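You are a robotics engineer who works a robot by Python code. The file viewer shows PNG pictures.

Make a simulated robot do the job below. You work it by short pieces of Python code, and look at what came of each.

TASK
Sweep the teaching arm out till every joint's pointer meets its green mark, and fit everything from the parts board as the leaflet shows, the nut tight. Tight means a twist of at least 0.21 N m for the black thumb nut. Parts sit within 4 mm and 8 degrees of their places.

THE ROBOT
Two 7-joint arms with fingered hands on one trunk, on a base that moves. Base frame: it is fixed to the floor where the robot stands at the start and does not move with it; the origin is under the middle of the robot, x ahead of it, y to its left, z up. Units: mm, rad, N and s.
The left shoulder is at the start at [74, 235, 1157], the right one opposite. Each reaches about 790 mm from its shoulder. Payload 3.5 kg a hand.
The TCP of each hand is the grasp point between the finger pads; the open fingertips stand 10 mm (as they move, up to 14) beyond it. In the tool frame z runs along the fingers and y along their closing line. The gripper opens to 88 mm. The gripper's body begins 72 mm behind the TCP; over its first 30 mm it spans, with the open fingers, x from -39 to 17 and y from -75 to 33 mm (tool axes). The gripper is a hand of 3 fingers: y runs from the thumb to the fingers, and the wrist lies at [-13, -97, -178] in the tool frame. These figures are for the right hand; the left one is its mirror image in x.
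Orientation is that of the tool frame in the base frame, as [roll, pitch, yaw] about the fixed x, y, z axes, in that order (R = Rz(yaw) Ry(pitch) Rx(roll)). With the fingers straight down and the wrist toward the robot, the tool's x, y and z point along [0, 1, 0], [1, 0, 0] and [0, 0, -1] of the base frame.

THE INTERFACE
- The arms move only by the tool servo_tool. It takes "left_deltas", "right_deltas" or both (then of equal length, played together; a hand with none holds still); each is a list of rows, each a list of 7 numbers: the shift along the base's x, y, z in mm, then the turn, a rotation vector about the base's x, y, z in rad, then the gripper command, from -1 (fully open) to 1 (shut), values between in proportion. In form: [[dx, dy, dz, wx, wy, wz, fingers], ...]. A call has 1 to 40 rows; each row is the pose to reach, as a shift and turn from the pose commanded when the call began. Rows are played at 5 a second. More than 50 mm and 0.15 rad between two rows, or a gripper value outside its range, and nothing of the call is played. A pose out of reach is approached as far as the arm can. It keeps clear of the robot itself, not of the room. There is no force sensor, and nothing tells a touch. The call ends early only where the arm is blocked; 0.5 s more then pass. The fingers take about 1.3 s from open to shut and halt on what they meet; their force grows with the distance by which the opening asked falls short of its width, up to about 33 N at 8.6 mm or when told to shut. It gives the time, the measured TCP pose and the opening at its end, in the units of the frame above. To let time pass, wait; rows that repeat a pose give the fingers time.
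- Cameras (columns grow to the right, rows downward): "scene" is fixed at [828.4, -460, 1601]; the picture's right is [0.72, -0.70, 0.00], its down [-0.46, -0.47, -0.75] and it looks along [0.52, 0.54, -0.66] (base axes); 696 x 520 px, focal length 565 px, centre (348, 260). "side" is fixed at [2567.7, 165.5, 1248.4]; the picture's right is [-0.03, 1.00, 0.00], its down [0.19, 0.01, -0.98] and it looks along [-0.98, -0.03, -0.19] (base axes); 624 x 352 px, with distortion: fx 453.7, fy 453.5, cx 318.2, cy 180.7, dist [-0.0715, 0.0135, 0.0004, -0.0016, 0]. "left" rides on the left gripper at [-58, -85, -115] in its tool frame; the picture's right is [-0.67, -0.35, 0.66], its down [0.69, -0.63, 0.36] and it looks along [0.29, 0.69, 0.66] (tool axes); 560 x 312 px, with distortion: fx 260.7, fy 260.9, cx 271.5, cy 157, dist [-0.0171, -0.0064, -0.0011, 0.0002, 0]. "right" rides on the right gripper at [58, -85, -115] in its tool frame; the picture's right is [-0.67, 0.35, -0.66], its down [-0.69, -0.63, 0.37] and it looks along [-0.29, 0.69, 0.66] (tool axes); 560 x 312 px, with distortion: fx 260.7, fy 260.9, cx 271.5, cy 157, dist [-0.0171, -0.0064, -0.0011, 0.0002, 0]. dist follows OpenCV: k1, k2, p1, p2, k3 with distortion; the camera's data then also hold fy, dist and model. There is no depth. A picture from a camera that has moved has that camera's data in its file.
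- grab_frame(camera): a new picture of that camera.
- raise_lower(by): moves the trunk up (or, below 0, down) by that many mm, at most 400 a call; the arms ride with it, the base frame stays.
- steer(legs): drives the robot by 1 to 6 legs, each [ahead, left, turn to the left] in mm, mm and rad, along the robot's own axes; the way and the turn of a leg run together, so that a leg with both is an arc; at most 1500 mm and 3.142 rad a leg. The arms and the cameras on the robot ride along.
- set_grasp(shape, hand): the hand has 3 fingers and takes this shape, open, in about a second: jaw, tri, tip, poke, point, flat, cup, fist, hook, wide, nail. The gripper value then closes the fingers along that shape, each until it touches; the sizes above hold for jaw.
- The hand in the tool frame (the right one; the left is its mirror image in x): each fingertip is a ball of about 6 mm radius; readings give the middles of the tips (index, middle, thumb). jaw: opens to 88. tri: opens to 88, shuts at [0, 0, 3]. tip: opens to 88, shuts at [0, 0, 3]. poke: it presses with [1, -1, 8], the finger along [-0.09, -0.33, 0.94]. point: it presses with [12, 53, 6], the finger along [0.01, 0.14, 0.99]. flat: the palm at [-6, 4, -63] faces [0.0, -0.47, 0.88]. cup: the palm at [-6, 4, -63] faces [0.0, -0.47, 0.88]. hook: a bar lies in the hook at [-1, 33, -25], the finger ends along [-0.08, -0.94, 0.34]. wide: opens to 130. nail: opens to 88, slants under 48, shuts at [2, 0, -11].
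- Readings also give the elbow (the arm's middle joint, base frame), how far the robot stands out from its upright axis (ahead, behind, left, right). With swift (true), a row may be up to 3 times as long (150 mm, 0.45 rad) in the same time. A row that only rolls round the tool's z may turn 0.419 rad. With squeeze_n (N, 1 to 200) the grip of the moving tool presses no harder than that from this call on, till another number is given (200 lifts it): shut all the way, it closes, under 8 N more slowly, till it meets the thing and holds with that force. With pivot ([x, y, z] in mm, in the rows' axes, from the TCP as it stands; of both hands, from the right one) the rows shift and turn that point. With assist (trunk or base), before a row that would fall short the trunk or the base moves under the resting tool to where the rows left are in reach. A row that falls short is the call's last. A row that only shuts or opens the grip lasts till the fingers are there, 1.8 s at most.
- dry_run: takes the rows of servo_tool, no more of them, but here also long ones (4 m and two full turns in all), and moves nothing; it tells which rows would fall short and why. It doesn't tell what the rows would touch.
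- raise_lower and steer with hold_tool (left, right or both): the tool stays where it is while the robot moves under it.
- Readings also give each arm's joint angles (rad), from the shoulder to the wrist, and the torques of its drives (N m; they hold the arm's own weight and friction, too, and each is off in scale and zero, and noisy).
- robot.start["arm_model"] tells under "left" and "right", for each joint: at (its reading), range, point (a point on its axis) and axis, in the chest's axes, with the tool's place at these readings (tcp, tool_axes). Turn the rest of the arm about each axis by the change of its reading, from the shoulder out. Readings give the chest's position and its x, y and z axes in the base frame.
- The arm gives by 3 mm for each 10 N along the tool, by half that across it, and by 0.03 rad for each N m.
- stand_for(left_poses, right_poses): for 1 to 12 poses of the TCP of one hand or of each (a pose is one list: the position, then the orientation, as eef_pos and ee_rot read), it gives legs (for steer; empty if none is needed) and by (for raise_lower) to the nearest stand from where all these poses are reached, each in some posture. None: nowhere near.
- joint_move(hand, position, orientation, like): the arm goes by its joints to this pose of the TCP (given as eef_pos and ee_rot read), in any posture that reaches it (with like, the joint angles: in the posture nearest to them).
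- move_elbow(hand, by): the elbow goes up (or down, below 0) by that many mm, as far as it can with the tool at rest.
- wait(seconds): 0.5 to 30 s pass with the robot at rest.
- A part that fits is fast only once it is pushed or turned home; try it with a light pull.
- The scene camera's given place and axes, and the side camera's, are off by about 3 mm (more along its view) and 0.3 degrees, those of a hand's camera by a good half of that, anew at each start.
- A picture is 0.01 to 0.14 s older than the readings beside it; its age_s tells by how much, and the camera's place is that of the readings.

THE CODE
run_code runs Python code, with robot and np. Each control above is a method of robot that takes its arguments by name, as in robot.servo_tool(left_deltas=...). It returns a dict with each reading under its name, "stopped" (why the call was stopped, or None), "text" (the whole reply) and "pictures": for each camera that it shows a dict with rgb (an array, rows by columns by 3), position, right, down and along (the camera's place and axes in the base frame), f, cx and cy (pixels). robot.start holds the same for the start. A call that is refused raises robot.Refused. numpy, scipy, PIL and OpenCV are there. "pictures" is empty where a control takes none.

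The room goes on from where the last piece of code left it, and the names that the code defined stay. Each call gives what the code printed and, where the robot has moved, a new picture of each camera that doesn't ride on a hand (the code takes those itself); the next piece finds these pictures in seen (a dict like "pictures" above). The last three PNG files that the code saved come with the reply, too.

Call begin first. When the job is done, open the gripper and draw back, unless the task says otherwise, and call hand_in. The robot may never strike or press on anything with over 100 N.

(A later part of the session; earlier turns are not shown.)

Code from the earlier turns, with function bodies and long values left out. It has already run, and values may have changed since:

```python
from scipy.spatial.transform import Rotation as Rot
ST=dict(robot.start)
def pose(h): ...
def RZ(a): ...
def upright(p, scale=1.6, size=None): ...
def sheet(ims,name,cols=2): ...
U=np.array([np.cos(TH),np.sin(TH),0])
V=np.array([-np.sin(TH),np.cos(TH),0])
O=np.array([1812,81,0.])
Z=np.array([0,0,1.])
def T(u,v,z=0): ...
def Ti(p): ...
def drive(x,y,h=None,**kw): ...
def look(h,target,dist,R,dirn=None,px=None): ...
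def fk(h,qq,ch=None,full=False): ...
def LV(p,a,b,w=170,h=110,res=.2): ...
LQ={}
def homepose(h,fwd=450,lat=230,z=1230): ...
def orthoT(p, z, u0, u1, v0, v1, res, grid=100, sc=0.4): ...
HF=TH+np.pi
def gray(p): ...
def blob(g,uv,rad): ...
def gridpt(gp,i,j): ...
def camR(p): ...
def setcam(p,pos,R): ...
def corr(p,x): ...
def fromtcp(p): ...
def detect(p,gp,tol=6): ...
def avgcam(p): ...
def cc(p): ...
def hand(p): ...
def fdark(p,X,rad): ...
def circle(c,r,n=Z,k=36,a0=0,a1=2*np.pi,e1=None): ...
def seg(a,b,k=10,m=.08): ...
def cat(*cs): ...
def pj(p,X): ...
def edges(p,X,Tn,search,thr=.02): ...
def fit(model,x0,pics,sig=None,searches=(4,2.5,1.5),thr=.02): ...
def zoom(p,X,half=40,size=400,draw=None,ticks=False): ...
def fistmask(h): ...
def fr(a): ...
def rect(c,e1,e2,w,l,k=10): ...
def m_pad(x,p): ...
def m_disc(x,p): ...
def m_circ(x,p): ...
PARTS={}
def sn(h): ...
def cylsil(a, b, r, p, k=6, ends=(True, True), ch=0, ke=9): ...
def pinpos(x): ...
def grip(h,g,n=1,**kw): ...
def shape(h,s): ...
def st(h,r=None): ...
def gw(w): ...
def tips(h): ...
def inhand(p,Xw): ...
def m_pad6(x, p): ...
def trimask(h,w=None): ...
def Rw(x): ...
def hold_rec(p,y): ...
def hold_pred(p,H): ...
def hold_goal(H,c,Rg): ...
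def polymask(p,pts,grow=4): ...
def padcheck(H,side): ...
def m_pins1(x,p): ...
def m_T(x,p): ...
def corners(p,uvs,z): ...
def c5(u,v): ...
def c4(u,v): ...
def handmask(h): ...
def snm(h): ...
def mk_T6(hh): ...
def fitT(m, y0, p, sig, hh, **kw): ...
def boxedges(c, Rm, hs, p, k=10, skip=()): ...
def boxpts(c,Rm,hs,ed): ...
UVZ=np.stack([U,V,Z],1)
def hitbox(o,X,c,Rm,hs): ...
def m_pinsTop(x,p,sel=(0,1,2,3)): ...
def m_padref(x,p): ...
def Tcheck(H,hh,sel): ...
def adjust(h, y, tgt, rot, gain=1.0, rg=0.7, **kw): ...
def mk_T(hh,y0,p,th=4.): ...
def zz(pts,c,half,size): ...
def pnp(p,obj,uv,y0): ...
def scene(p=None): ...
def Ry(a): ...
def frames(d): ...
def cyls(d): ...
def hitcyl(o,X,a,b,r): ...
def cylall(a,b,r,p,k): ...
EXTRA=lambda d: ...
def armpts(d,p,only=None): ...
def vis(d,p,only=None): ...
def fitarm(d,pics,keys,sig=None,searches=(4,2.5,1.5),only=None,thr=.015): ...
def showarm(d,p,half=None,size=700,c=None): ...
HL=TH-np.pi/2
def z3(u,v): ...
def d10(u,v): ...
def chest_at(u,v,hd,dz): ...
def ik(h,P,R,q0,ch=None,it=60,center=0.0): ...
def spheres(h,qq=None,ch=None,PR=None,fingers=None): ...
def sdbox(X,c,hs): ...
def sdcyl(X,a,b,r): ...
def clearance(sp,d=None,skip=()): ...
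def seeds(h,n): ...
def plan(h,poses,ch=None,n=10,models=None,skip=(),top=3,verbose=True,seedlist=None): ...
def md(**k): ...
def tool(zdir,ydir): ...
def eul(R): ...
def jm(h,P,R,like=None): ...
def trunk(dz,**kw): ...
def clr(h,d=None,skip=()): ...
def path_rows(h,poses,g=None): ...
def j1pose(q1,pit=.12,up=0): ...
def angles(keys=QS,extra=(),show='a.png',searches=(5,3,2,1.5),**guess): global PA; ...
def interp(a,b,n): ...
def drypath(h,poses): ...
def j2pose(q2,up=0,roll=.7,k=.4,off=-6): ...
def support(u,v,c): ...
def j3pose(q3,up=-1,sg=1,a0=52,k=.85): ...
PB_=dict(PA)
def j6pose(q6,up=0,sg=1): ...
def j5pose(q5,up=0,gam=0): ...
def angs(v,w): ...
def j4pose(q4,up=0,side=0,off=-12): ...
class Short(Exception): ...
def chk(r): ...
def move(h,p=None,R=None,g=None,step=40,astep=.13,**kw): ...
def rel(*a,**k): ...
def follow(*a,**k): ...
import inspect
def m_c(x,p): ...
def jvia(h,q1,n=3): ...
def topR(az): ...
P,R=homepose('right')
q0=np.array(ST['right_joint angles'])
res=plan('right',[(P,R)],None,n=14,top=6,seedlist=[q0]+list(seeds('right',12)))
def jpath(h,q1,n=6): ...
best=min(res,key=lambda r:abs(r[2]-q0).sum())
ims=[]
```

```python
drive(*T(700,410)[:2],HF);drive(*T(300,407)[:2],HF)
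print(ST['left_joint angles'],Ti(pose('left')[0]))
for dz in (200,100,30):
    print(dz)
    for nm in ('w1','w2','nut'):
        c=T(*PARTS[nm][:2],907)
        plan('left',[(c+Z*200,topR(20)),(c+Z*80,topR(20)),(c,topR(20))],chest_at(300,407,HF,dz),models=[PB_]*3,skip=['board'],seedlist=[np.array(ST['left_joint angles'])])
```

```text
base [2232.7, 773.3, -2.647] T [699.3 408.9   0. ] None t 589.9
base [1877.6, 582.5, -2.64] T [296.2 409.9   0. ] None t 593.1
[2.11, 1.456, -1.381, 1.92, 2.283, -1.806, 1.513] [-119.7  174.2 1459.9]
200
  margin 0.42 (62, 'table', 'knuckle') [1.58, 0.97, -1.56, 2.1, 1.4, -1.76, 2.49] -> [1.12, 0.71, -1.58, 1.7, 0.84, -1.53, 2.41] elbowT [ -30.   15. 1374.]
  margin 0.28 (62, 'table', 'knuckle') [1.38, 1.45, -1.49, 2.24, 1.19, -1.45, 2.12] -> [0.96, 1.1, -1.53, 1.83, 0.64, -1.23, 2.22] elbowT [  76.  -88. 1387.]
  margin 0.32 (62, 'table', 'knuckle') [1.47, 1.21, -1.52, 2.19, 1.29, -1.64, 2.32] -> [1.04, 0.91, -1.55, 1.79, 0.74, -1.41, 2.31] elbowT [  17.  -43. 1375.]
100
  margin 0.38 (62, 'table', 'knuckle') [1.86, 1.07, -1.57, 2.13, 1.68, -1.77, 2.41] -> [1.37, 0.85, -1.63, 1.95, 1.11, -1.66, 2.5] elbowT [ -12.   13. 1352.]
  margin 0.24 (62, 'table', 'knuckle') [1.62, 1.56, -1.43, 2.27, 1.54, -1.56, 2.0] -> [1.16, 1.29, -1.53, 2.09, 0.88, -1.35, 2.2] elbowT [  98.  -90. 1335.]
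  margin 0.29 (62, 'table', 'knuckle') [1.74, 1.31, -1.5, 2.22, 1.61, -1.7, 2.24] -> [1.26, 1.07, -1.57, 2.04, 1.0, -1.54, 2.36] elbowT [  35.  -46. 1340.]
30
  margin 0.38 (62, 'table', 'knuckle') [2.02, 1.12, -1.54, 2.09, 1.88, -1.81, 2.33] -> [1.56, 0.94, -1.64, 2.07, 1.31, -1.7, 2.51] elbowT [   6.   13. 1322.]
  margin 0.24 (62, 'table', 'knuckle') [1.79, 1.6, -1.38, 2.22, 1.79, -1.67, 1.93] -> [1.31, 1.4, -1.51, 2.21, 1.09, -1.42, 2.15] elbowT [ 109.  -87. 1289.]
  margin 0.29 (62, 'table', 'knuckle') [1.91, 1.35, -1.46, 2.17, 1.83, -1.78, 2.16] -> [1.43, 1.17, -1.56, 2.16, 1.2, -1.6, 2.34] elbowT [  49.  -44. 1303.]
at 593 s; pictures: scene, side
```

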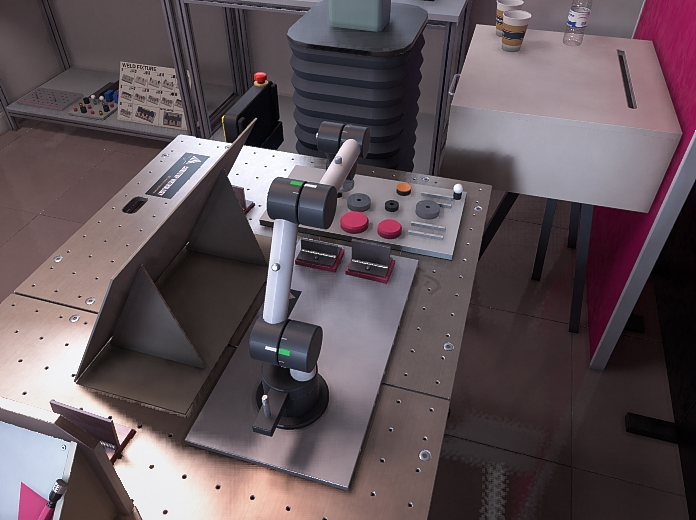

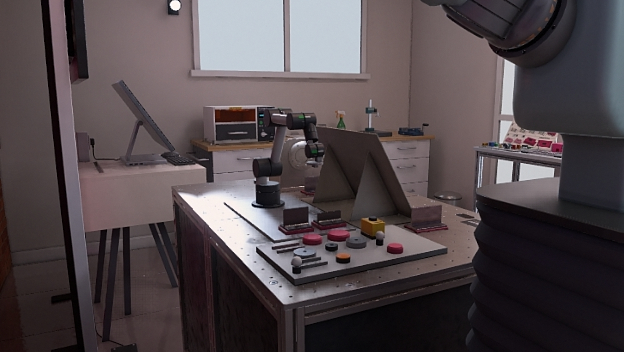

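```python
move('left',T(-150,200,1130),topR(0))
BP=[]
for tg in [(-185,290),(-165,130)]:
    P,R=look('left',T(*tg,905),225,topR(0),dirn=-Z*.96-U*.25)
    print(Ti(P),clearance(spheres('left',PR=(P,R)),PB_))
    move('left',P,R);BP.append(snm('left'))
sheet([orthoT(BP[0],905,-300,-50,180,440,.3,grid=50),orthoT(BP[1],905,-300,-50,20,280,.3,grid=50)],'a.png',2)
```

```text
t=595.4 stopped=None | left [1586.3, 187.7, 1127.6] [-3.142, -0.004, -1.076] w=0.0
[-171.7  222.7  989.1] (114, 'fl', 'knuckle')
t=597.2 stopped=None | left [1555.5, 194.2, 990.8] [-2.82, -0.051, -1.068] w=0.0
[-151.7   62.7  989.1] (116, 'board', 'knuckle')
t=599.3 stopped=None | left [1648.5, 64.7, 988.2] [-2.818, -0.058, -1.07] w=0.0
at 599 s; pictures: scene, side, a.png
```

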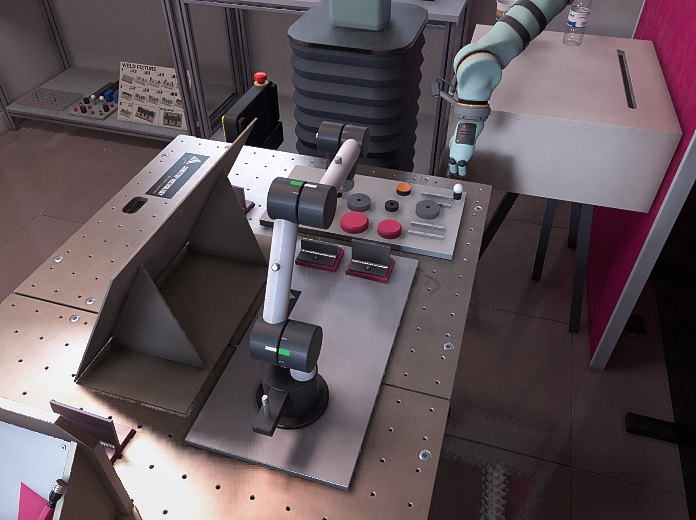

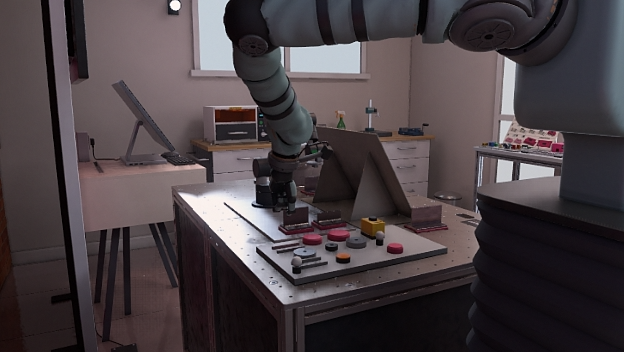

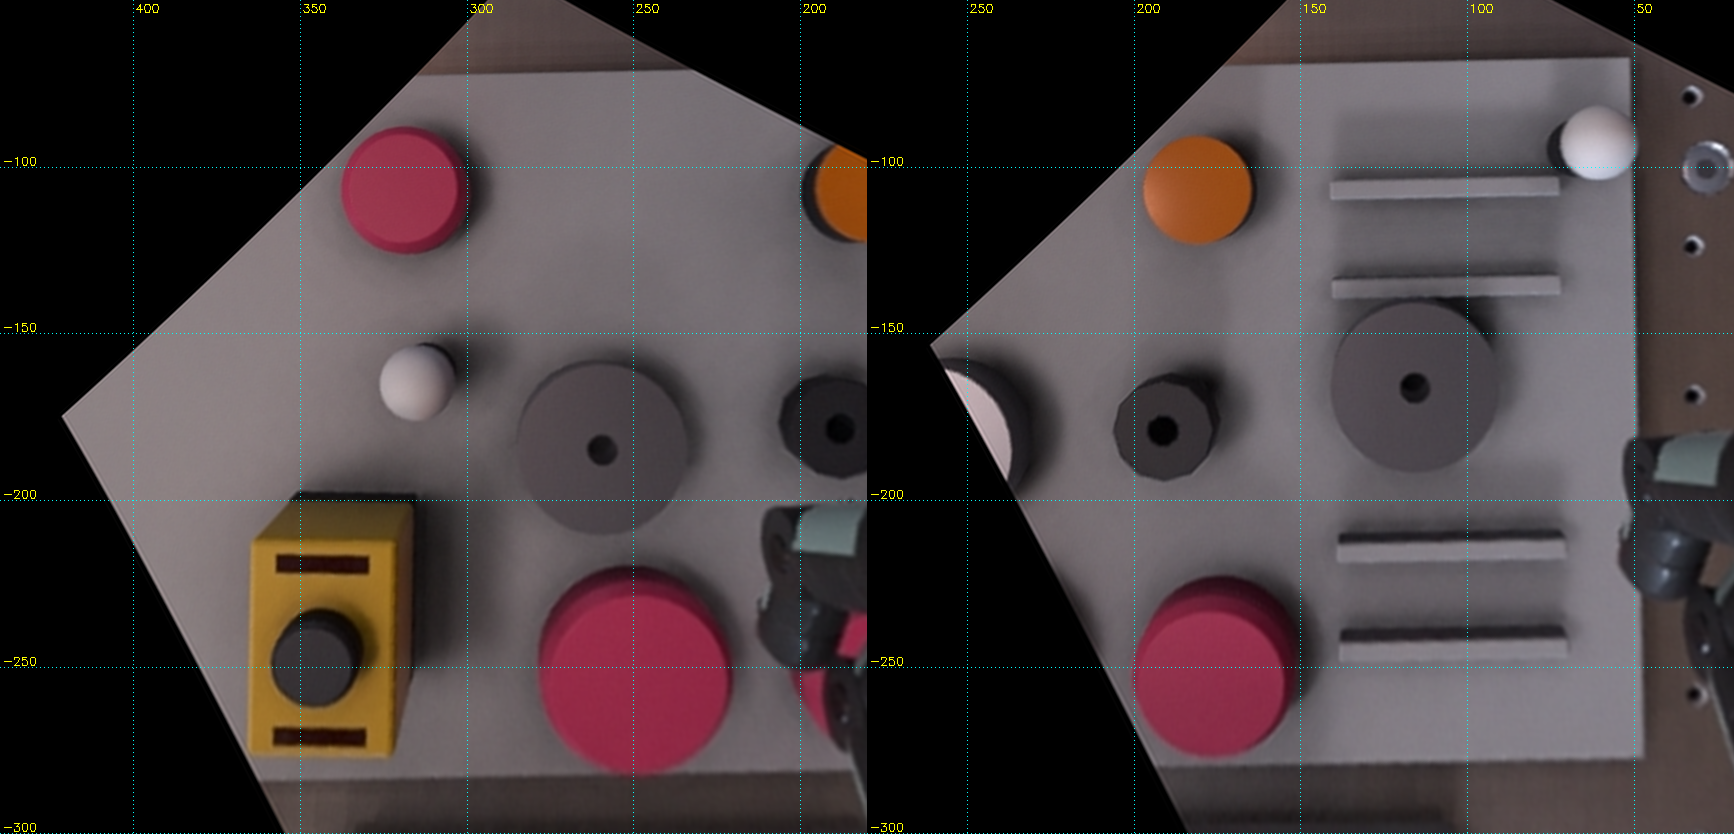

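```python
def disc(nm,pics,**k):
    x=fit(m_disc,PARTS[nm][:5],pics,sig=[5,5,.3,.5,.5],**k);print(nm,x.round(1).tolist(),fit.info);return x
x2=disc('w2',[BP[1]]);disc('w1',[BP[0]]);disc('nut',BP)
c=T(x2[0],x2[1],907.5);R=topR(-80)
print(drypath('left',[(c+Z*80,R),(c,R)]))
move('left',c+Z*80,R)
shape('left','tri');grip('left',gw(62),2)
move('left',c+Z*30,R,step=20)
p=snm('left');x2=disc('w2',[p])
print('tips',Ti(tips('left')).round(1))
sheet([zoom(p,T(*x2[:3]),80,800,m_disc(x2,p)[0])],'a.png',1)
```

```text
w2 [-164.9, 116.0, 910.2, 24.9, 4.2] n=48 med=0.12
w1 [-183.8, 260.0, 909.5, 25.0, 4.3] n=47 med=0.10
nut [-177.6, 190.1, 909.6, 14.6, 4.2] n=91 med=0.21
every row is in reach
t=602.1 stopped=None | left [1611.7, 104.8, 988.6] [3.133, -0.002, -2.47] w=0.0
t=605.5 stopped=None | left [1611.2, 105.4, 937.1] [-3.134, 0.004, -2.477] w=63.6
w2 [-165.0, 116.3, 910.2, 24.9, 4.3] n=35 med=0.09
Traceback (most recent call last):
  File "code123", line 11, in <module>
    print('tips',Ti(tips('left')).round(1))
                 ~~^^^^^^^^^^^^^^
  File "code7", line 6, in Ti
    def Ti(p): p=np.array(p,float);p=np.r_[p,0][:3];return np.array([(p-O)@U,(p-O)@V,p[2]])
                                     ~~~~~^^^^^
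ValueError: all the input arrays must have same number of dimensions, but the array at index 0 has 2 dimension(s) and the array at index 1 has 1 dimension(s)
at 606 s; pictures: scene, side
```

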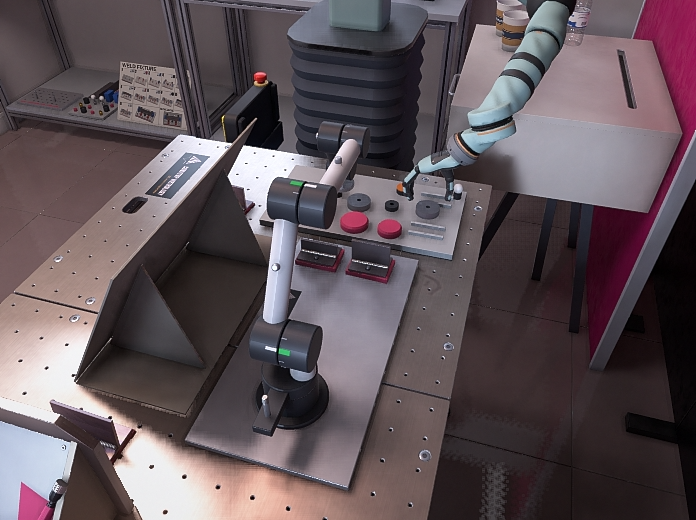

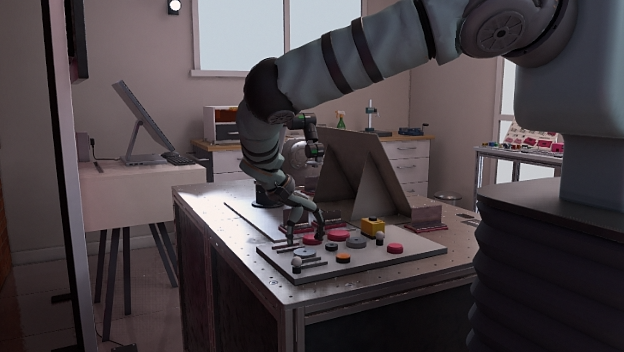

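```python
def tipsT(h): return ((tips(h)-O)@UVZ).round(1)
print(ST['left_fingertips'],tipsT('left').tolist())
c=T(x2[0],x2[1],907);move('left',c,R,step=8)
print(tipsT('left').tolist())
grip('left',1,1,squeeze_n=16);st('left');print(ST['left_fingertips'])
p0=snm('left')
def m_w(x,p):
    Rm=Rw([0,0,0,x[3],x[4],0]);n=Rm@Z;c=T(*x[:3])
    return cat(circle(c,25,n,k=48),circle(c,4.25,n,k=14),cylsil(c-n*14.3,c,25,p,k=3,ends=(True,False),ke=14))
y0=fit(m_w,[x2[0],x2[1],910,0,0],[p0],sig=[3,3,.5,.3,.3]);print(y0.round(2),fit.info)
tq0=np.array(ST['left_joint torques'])
rel('left',(0,0,25),step=8)
p1=snm('left')
y1=fit(m_w,y0+[0,0,25,0,0],[p1],sig=[3,3,3,3,3]);print(y1.round(2),fit.info)
print(np.array(ST['left_joint torques'])-tq0)
sheet([zoom(p0,T(*y0[:3]),80,800,m_w(y0,p0)[0]),zoom(p1,T(*y1[:3]),80,800,m_w(y1,p1)[0])],'a.png',2)
```

```text
[[-6.3, 37.4, 4.0], [6.8, 37.4, 2.1], [0.5, -38.1, 3.2]] [[-165.1, 154.9, 932.8], [-178.0, 152.7, 934.7], [-159.1, 79.3, 934.2]]
t=606.7 stopped=None | left [1611.2, 103.9, 905.9] [3.14, -0.003, -2.477] w=63.6
[[-165.8, 153.6, 901.9], [-178.7, 151.4, 903.9], [-159.8, 78.0, 902.6]]
left T [-166.1  115.8  906. ] rpy [3.14, -0.003, -2.477] w 39.9 stop None
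[[-7.7, 25.6, 2.4], [6.9, 26.5, 2.2], [-0.5, -26.9, 2.8]]
[-165.1  116.8  909.8   -0.     0.1] n=35 med=0.16
left T [-165.7  115.7  931.5] rpy [3.14, -0.003, -2.476] w 38.3 stop None
[-165.   116.1  934.9   -0.2    1. ] n=35 med=0.10
[ 0.9 -1.   1.9 -0.3  0.3  0.2 -0. ]
at 610 s; pictures: scene, side, a.png
```

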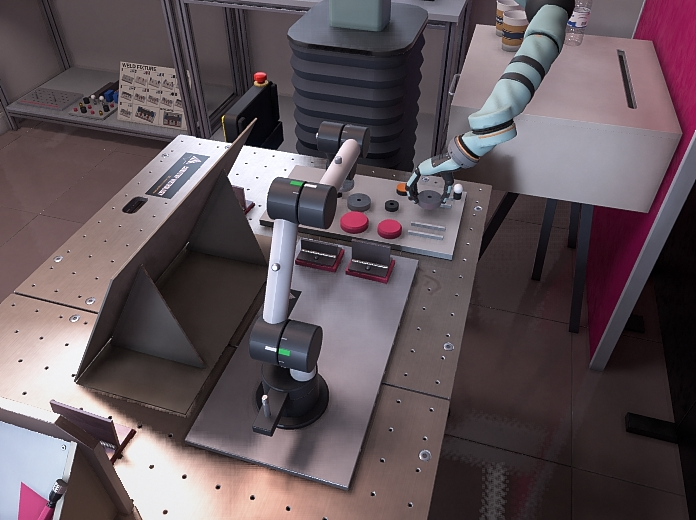

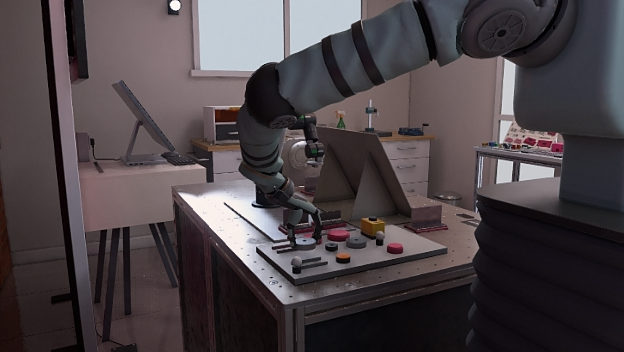

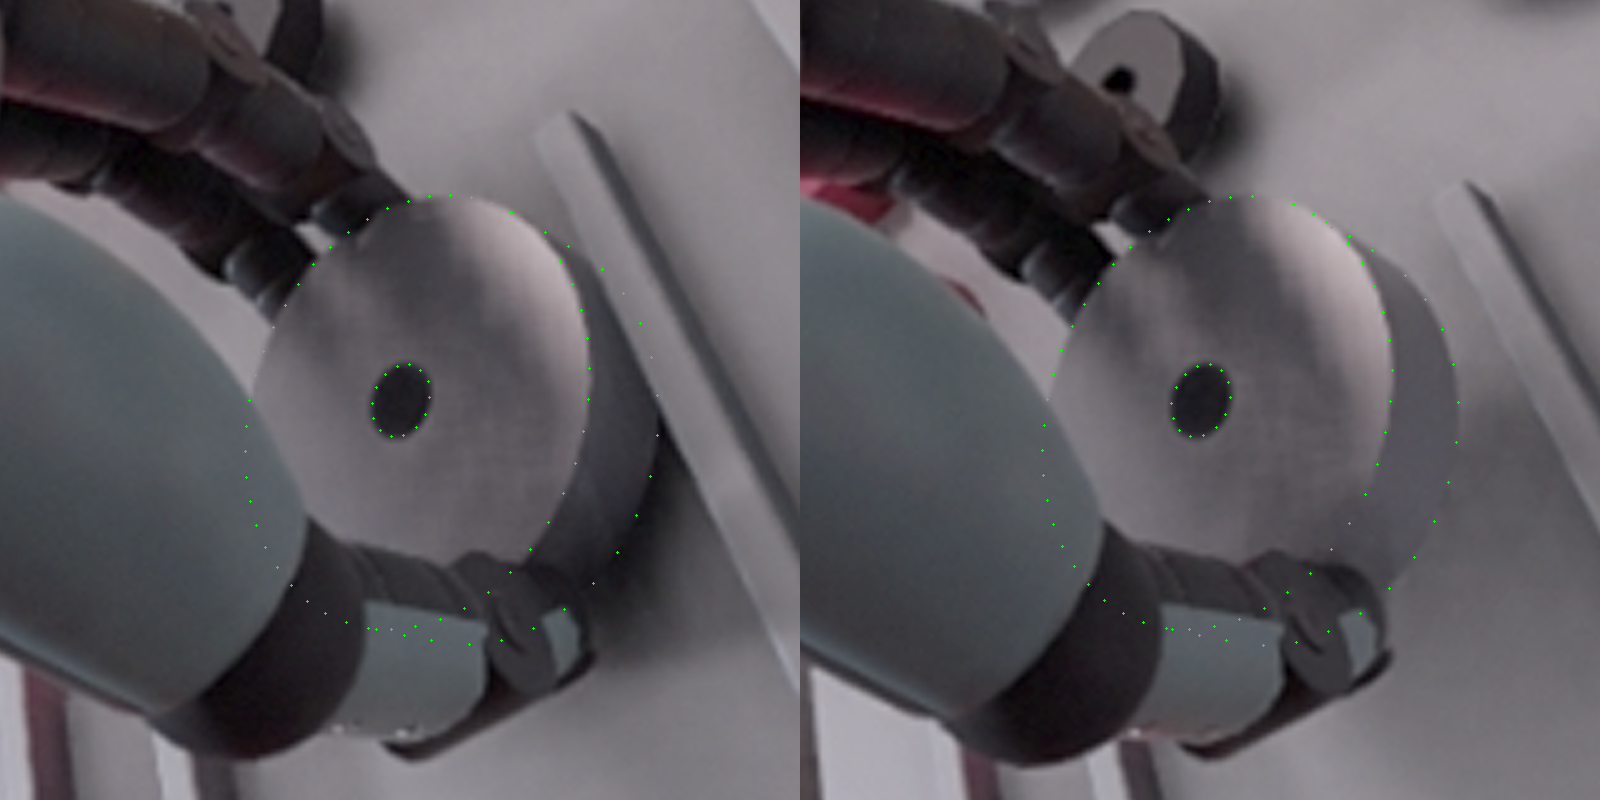

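```python
HW=hold_rec(p1,np.r_[y1,0])
rel('left',(0,0,120),step=25)
P,R=homepose('left',fwd=400,lat=230,z=1100);print(Ti(P))
move('left',P,R);st('left');print(ST['left_joint angles'])
p=snm('left');y=hold_pred(p,HW)[:5];y1=fit(m_w,y,[p],sig=[3,3,3,3,3]);print((y1-y).round(2),fit.info)
chN=chest_at(-1420,420,HL,200)
Ph=T(-1420+230,420-400,1300)
q=np.array(ST['left_joint angles'])
for az in (90,270):
    path=[(Ph,topR(90)),(T(-1050,100,1250),topR(90+(az-90)*.3)),(T(-900,170,1200),topR(90+(az-90)*.6)),(T(-780,219,1100),topR(az)),(T(-754,219,975),topR(az))]
    plan('left',path,chN,models=[PB_]*5,skip=['post'],seedlist=[q])
```

```text
left T [-165.6  114.7 1053.4] rpy [3.14, -0.004, -2.477] w 37.8 stop None
[-102.3  177.6 1307. ]
t=613.8 stopped=None | left [1636.9, 188.3, 1305.1] [3.139, 0.004, -1.067] w=37.6
left T [-103.   177.7 1305.1] rpy [3.139, 0.004, -1.067] w 37.6 stop None
[1.758, 1.545, -1.382, 2.313, 1.827, -1.503, 1.674]
[-0.1  0.7 -0.4 -0.   0.1] n=36 med=0.17
  none
  none
at 614 s; pictures: scene, side
```

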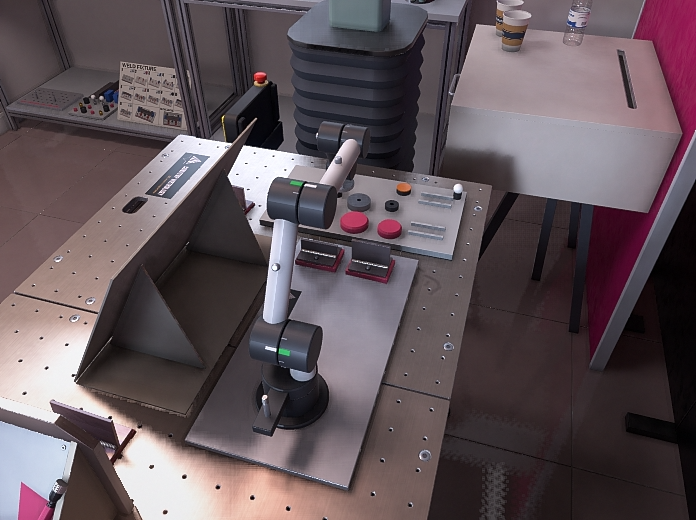

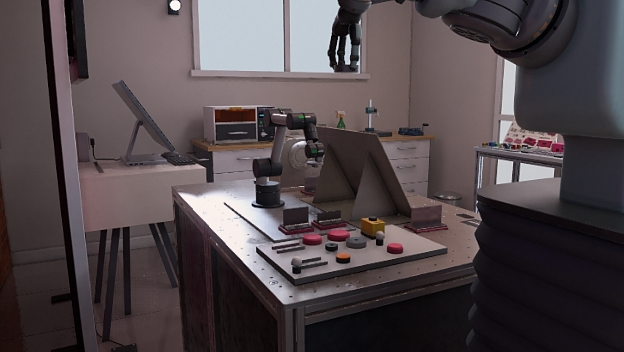

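```python
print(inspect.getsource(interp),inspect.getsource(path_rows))
def virt(poses,u,v,hd):
    x,y,h0=ST['robot x, y, heading'];Rz=RZ(h0-hd);b=T(u,v,0)
    return [(np.array([x,y,0])+Rz@(P-b),Rz@R) for P,R in poses]
def fine(poses,n=4):
    out=[poses[0]]
    for (P0,R0),(P1,R1) in zip(poses[:-1],poses[1:]):
        w=Rot.from_matrix(R1@R0.T).as_rotvec()
        out+=[(P0+(P1-P0)*t,Rot.from_rotvec(w*t).as_matrix()@R0) for t in np.linspace(0,1,n+1)[1:]]
    return out
for az in (90,180,270):
    path=[(Ph,topR(90)),(T(-1000,60,1250),topR(90+(az-90)*.3)),(T(-850,150,1200),topR(90+(az-90)*.6)),(T(-780,219,1100),topR(az)),(T(-754,219,975),topR(az))]
    print(az,drypath('left',virt(path,-1420,420,HL))[:200])
    ps=fine(path);plan('left',ps,chN,models=[PB_]*len(ps),skip=['post'],seedlist=[q])
```

```text
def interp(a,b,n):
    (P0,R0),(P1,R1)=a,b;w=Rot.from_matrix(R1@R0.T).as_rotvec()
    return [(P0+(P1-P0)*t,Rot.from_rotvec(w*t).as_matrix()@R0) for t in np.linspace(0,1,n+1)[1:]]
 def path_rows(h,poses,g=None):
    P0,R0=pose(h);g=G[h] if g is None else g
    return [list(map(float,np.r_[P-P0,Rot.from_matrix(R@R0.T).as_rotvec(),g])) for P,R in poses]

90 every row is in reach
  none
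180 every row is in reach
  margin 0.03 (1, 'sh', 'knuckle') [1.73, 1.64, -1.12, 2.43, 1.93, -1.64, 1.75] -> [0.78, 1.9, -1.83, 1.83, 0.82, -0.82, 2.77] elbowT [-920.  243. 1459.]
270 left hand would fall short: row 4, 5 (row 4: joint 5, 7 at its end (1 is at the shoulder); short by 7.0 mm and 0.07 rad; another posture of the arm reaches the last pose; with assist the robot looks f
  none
at 614 s; pictures: scene, side
```

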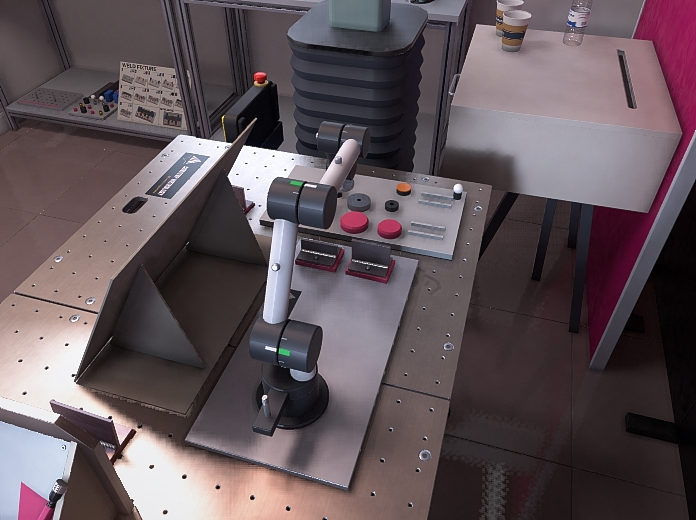

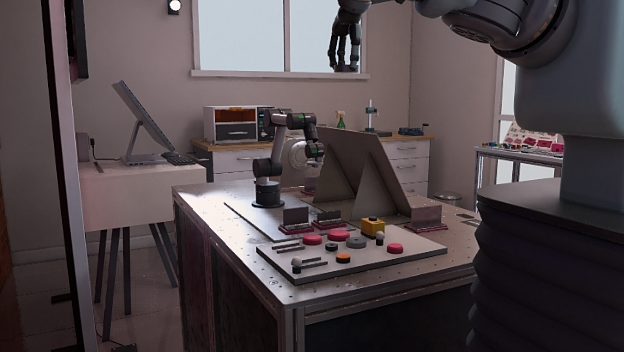

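```python
def go(u,v,hd):
    r=drive(*T(u,v)[:2],hd)
    if r['stopped']: raise Short('drive stopped '+str(r['stopped']))
def F_to_NW():
    go(720,410,HF);go(720,1330,HF);go(-400,1330,HF);go(-1520,1330,HF);go(-1520,1330,HL)
F_to_NW()
st('left')
pl=snm('left');pr=snm('right')
sheet([upright(pl),upright(pr)],'a.png',2)
```

```text
base [2258.3, 785.4, -2.655] T [727.6 407.4   0. ] None t 616.9
base [1810.5, 1591.1, -2.647] T [ 716.9 1329.1    0. ] None t 622.4
base [829.1, 1059.0, -2.644] T [-399.4 1327.8    0. ] None t 628.7
base [-159.5, 528.1, -2.651] T [-1521.6  1331.      0. ] None t 634.6
base [-160.6, 525.6, -1.059] T [-1523.7  1329.3     0. ] None t 639.0
left T [-1282.8   935.1  1306.5] rpy [3.138, 0.007, 0.519] w 37.6 stop None
at 639 s; pictures: scene, side, a.png
```

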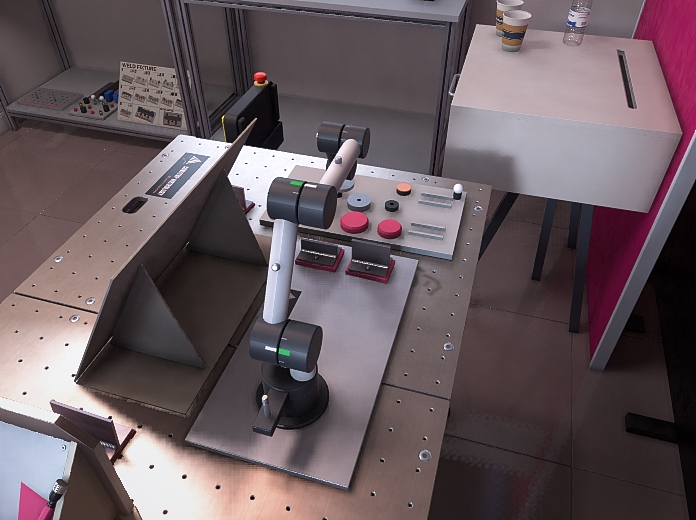

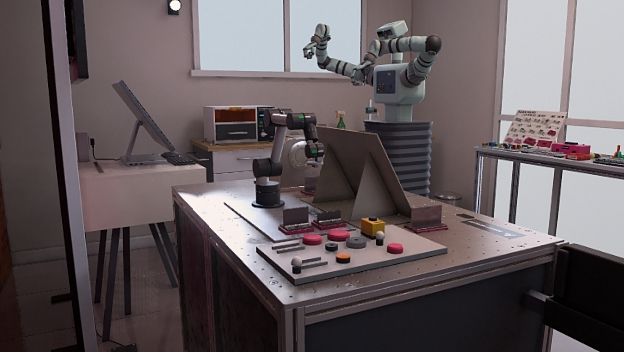

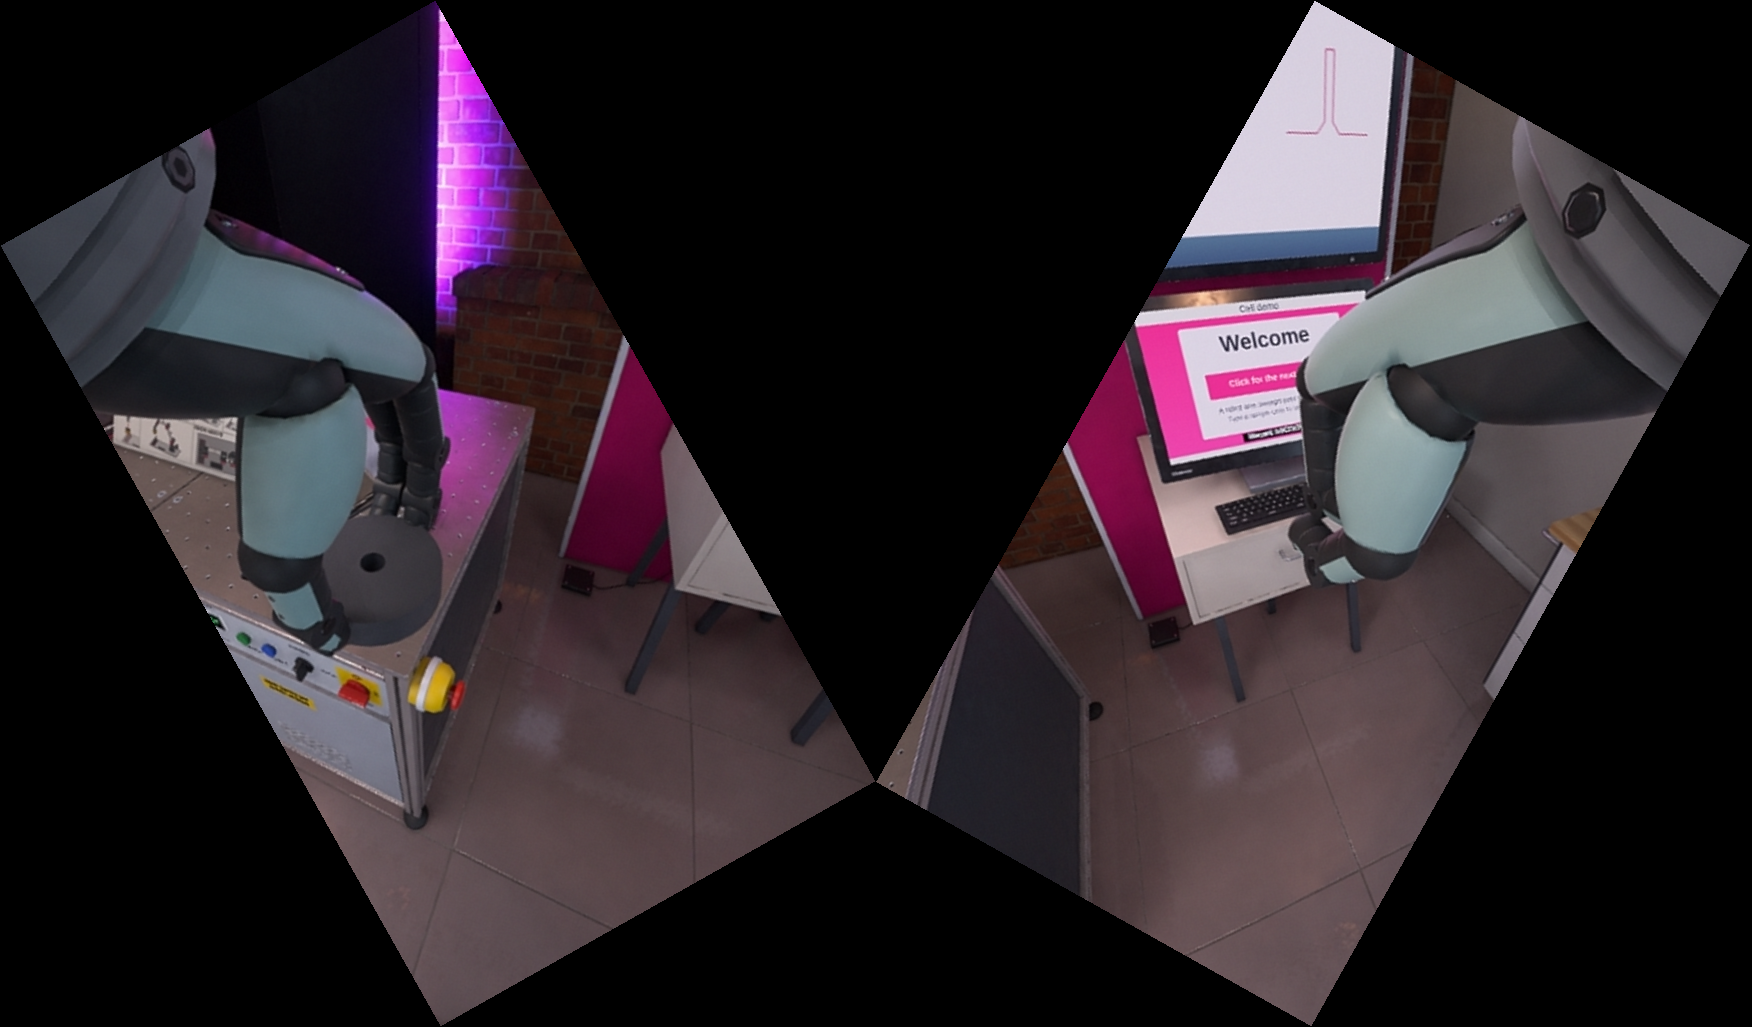

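```python
def NW_to_N():
    go(-1560,1100,HL);go(-1560,490,HL);go(-1430,440,HL)
NW_to_N()
st('left');print(Ti(ST['left_elbow']),Ti(ST['right_elbow']),Ti(pose('right')[0]))
path=[(T(-1000,70,1250),topR(90)),(T(-850,150,1200),topR(95)),(T(-800,219,1100),topR(95)),(T(-754,219,975),topR(95))]
print(drypath('left',path))
```

```text
base [-79.9, 311.7, -1.073] T [-1554.5  1102.8     0. ] None t 641.8
base [208.0, -236.9, -1.072] T [-1562.2   483.3     0. ] None t 645.6
base [346.7, -211.1, -1.087] T [-1427.9   440.      0. ] None t 647.8
left T [-1203.4    38.5  1306. ] rpy [3.136, 0.002, 0.496] w 37.6 stop None
[-942.5  285.6 1484.4] [-1876.2   208.7  1455.9] [-1662.    -11.3  1441. ]
every row is in reach
at 648 s; pictures: scene, side
```

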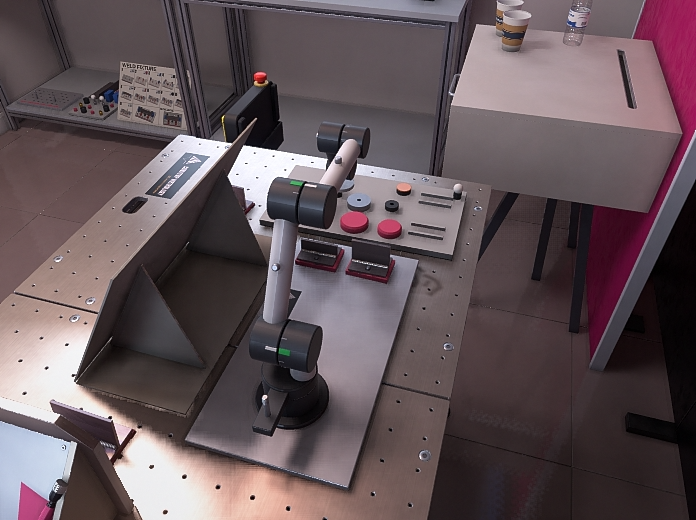

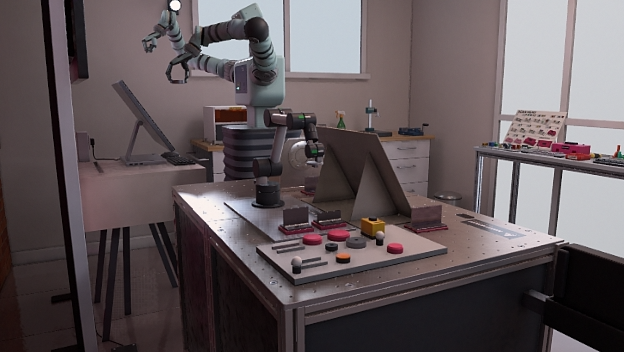

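```python
for P,R in [(T(-1000,90,1250),topR(92)),(T(-850,170,1200),topR(95)),(T(-790,219,1120),topR(95))]:
    move('left',P,R);print(clr('left',PB_))
move('left',T(-756,219,1070),topR(95),step=20);print(clr('left',PB_),ST['left_joint angles'])
pa=snm('left');y=hold_pred(pa,HW)[:5];ya=fit(m_w,y,[pa],sig=[3,3,3,3,3]);print(ya.round(2),(ya-y).round(2),fit.info)
s_=scene()
zoom.gamma=.8
sheet([zoom(pa,T(-754,219,1000),70,900,ticks=True),zoom(s_,T(-754,219,1000),45,900,ticks=True)],'a.png',2)
```

```text
t=649.5 stopped=None | left [891.9, -314.7, 1249.3] [-3.141, 0.002, 0.526] w=37.3
(242, 'ped', 'arm')
t=651.6 stopped=None | left [981.9, -173.7, 1201.3] [-3.137, -0.005, 0.586] w=37.3
(201, 'ped', 'knuckle')
t=652.6 stopped=None | left [1014.0, -102.3, 1120.4] [3.136, 0.004, 0.588] w=37.2
(123, 'leaflet', 'wrist')
t=654.3 stopped=None | left [1042.5, -84.0, 1071.8] [3.139, 0.0, 0.579] w=37.2
(79, 'm1', 'body') [2.258, 2.557, -2.553, 1.468, 2.101, -0.885, -0.497]
[-758.2  220.2 1074.3   -0.4   -1.5] [-0.9 -0.3 -0.2  0.9 -1.3] n=37 med=0.12
at 654 s; pictures: scene, side, a.png
```

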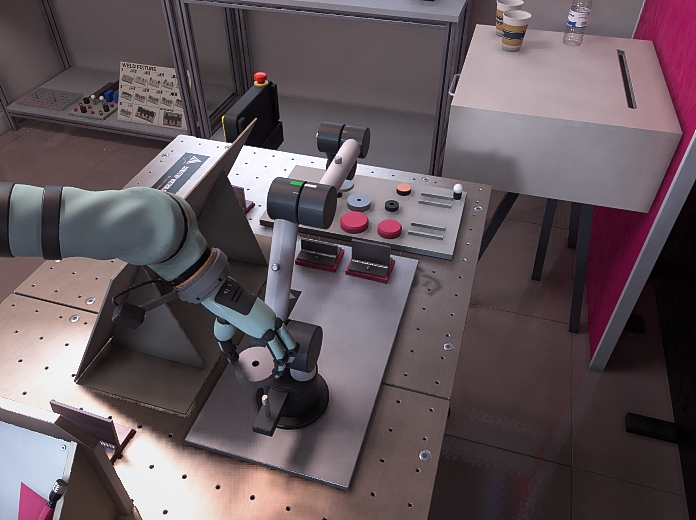

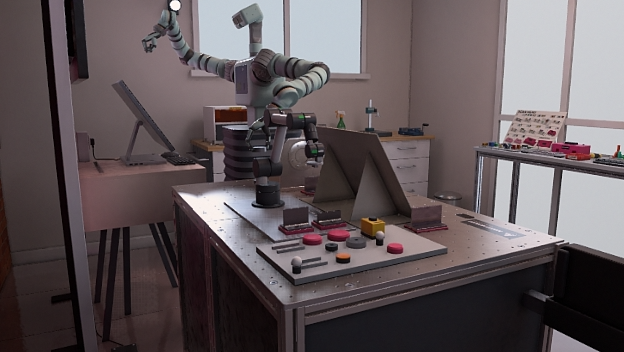

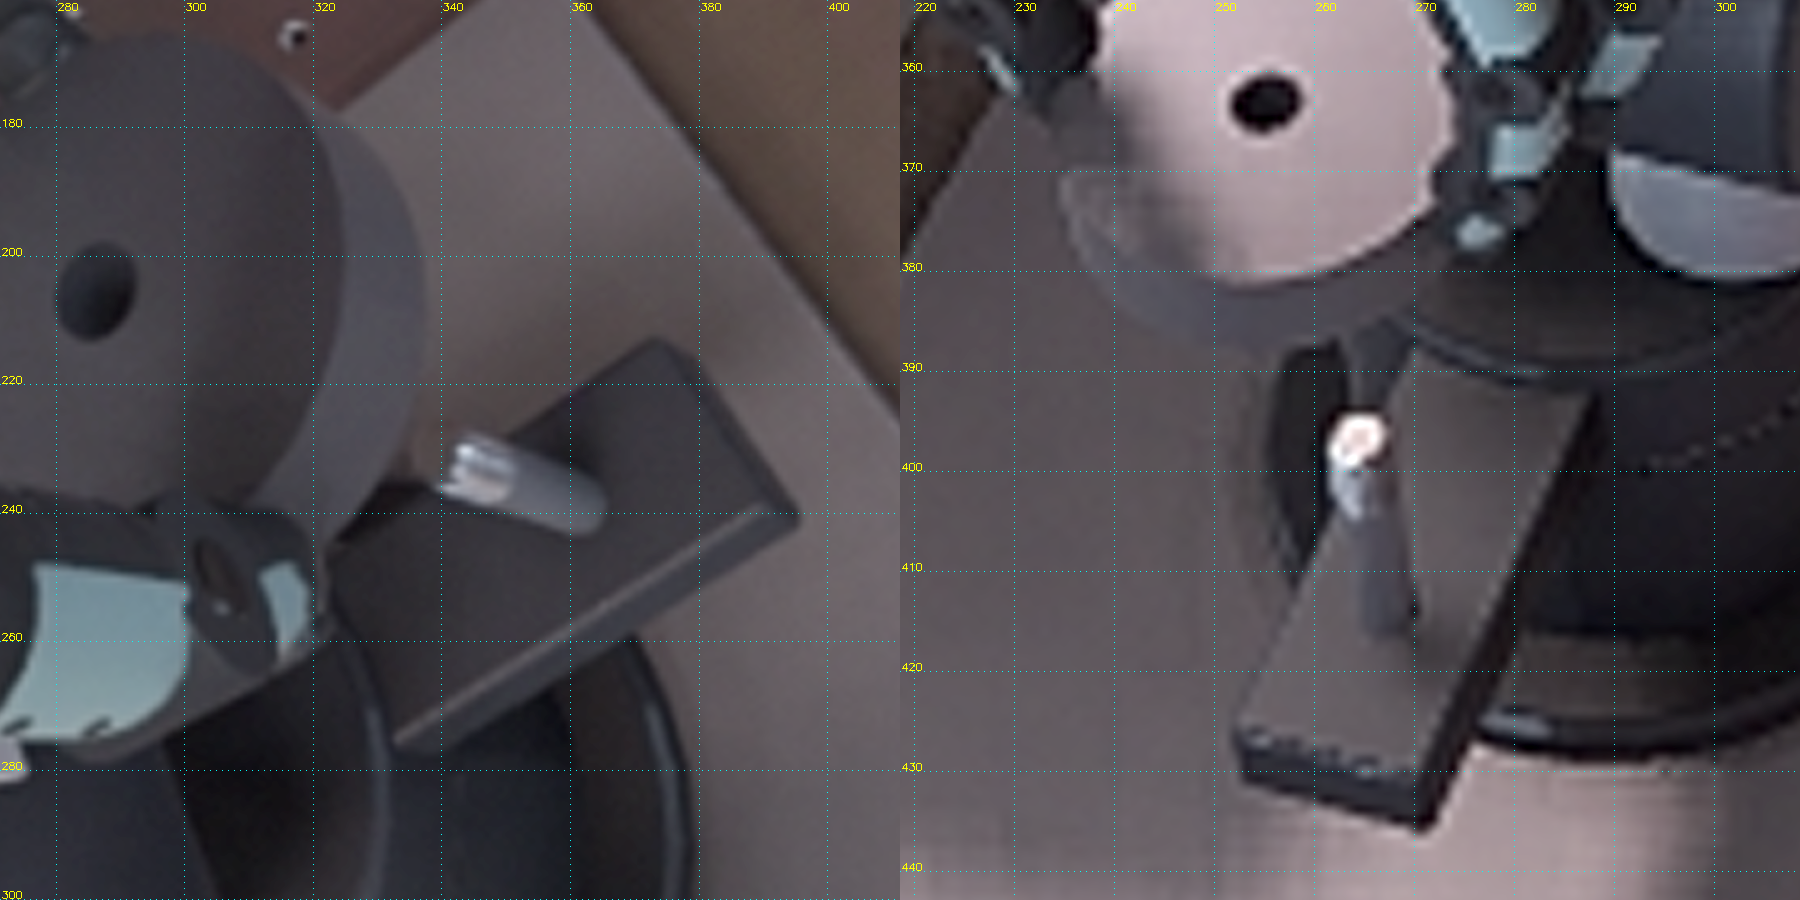

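```python
def m_post(x,p): # u,v,zb,zt,r
    return cylsil(T(x[0],x[1],x[2]),T(x[0],x[1],x[3]),x[4],p,k=10,ch=1.,ke=7)
def m_brk(x,p): # u,v of post, z top, half width, end offset, yaw
    ex_=U*np.cos(x[5]/50)+V*np.sin(x[5]/50);ey_=np.cross(Z,ex_);c=T(*x[:3]);hw=x[3];e=x[4]
    A=c-ex_*e-ey_*hw;B=c-ex_*e+ey_*hw
    return cat(seg(A+ex_*3,A+ex_*50,10),seg(B+ex_*3,B+ex_*55,10),seg(A,B,6,.12))
pa['mask']&=~polymask([(300,215),(420,150),(420,300),(335,290)]) if False else True
xp=fit(m_post,[-754,219,960,1001,3.7],[pa],sig=[3,3,5,2,.3]);print(xp.round(2),fit.info)
xs=fit(m_post,[-754,219,960,1001,3.7],[s_],sig=[3,3,5,2,.3],searches=(2,1.5,1));print(xs.round(2),fit.info)
xb=fit(m_post,[-754,219,960,1001,3.7],[s_,pa],sig=[3,3,5,3,.3],searches=(2,1.5,1));print(xb.round(2),fit.info)
def m_hole(x,p): return circle(T(*x[:3]),x[3],k=20)
hs=fit(m_hole,[*ya[:3],4.25],[s_],sig=[3,3,.1,.3],searches=(3,2,1.5));print(hs.round(2),fit.info)
def lat(p,a,b):
    d=T(*a[:3])-p['position'];d[2]=0;d/=np.linalg.norm(d);n=np.cross(Z,d);return (n@UVZ)[:2],float((T(*b[:3])-T(*a[:3]))@n)
def solve2(*L): return np.linalg.lstsq(np.array([l[0] for l in L]),np.array([l[1] for l in L]),rcond=None)[0]
L=[lat(pa,ya,xp),lat(s_,hs,xs)];print(L,solve2(*L))
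sheet([zoom(pa,T(-754,219,985),35,800,m_post(xp,pa)[0]),zoom(s_,T(-754,219,1020),40,800,np.r_[m_post(xs,s_)[0],m_hole(hs,s_)[0]])],'a.png',2)
```

```text
[-752.5  218.8  961.6 1001.1    4. ] n=31 med=0.16
[-752.2  218.4  961.  1001.2    3.8] n=34 med=0.17
[-752.3  218.5  961.  1000.7    4. ] n=65 med=0.17
[-757.6  220.1 1074.3    4. ] n=20 med=0.10
[(array([0.8, 0.6]), 3.4777542121110683), (array([-0.5,  0.8]), -4.284030764640829)] [ 5.7 -1.5]
at 654 s; pictures: a.png
```

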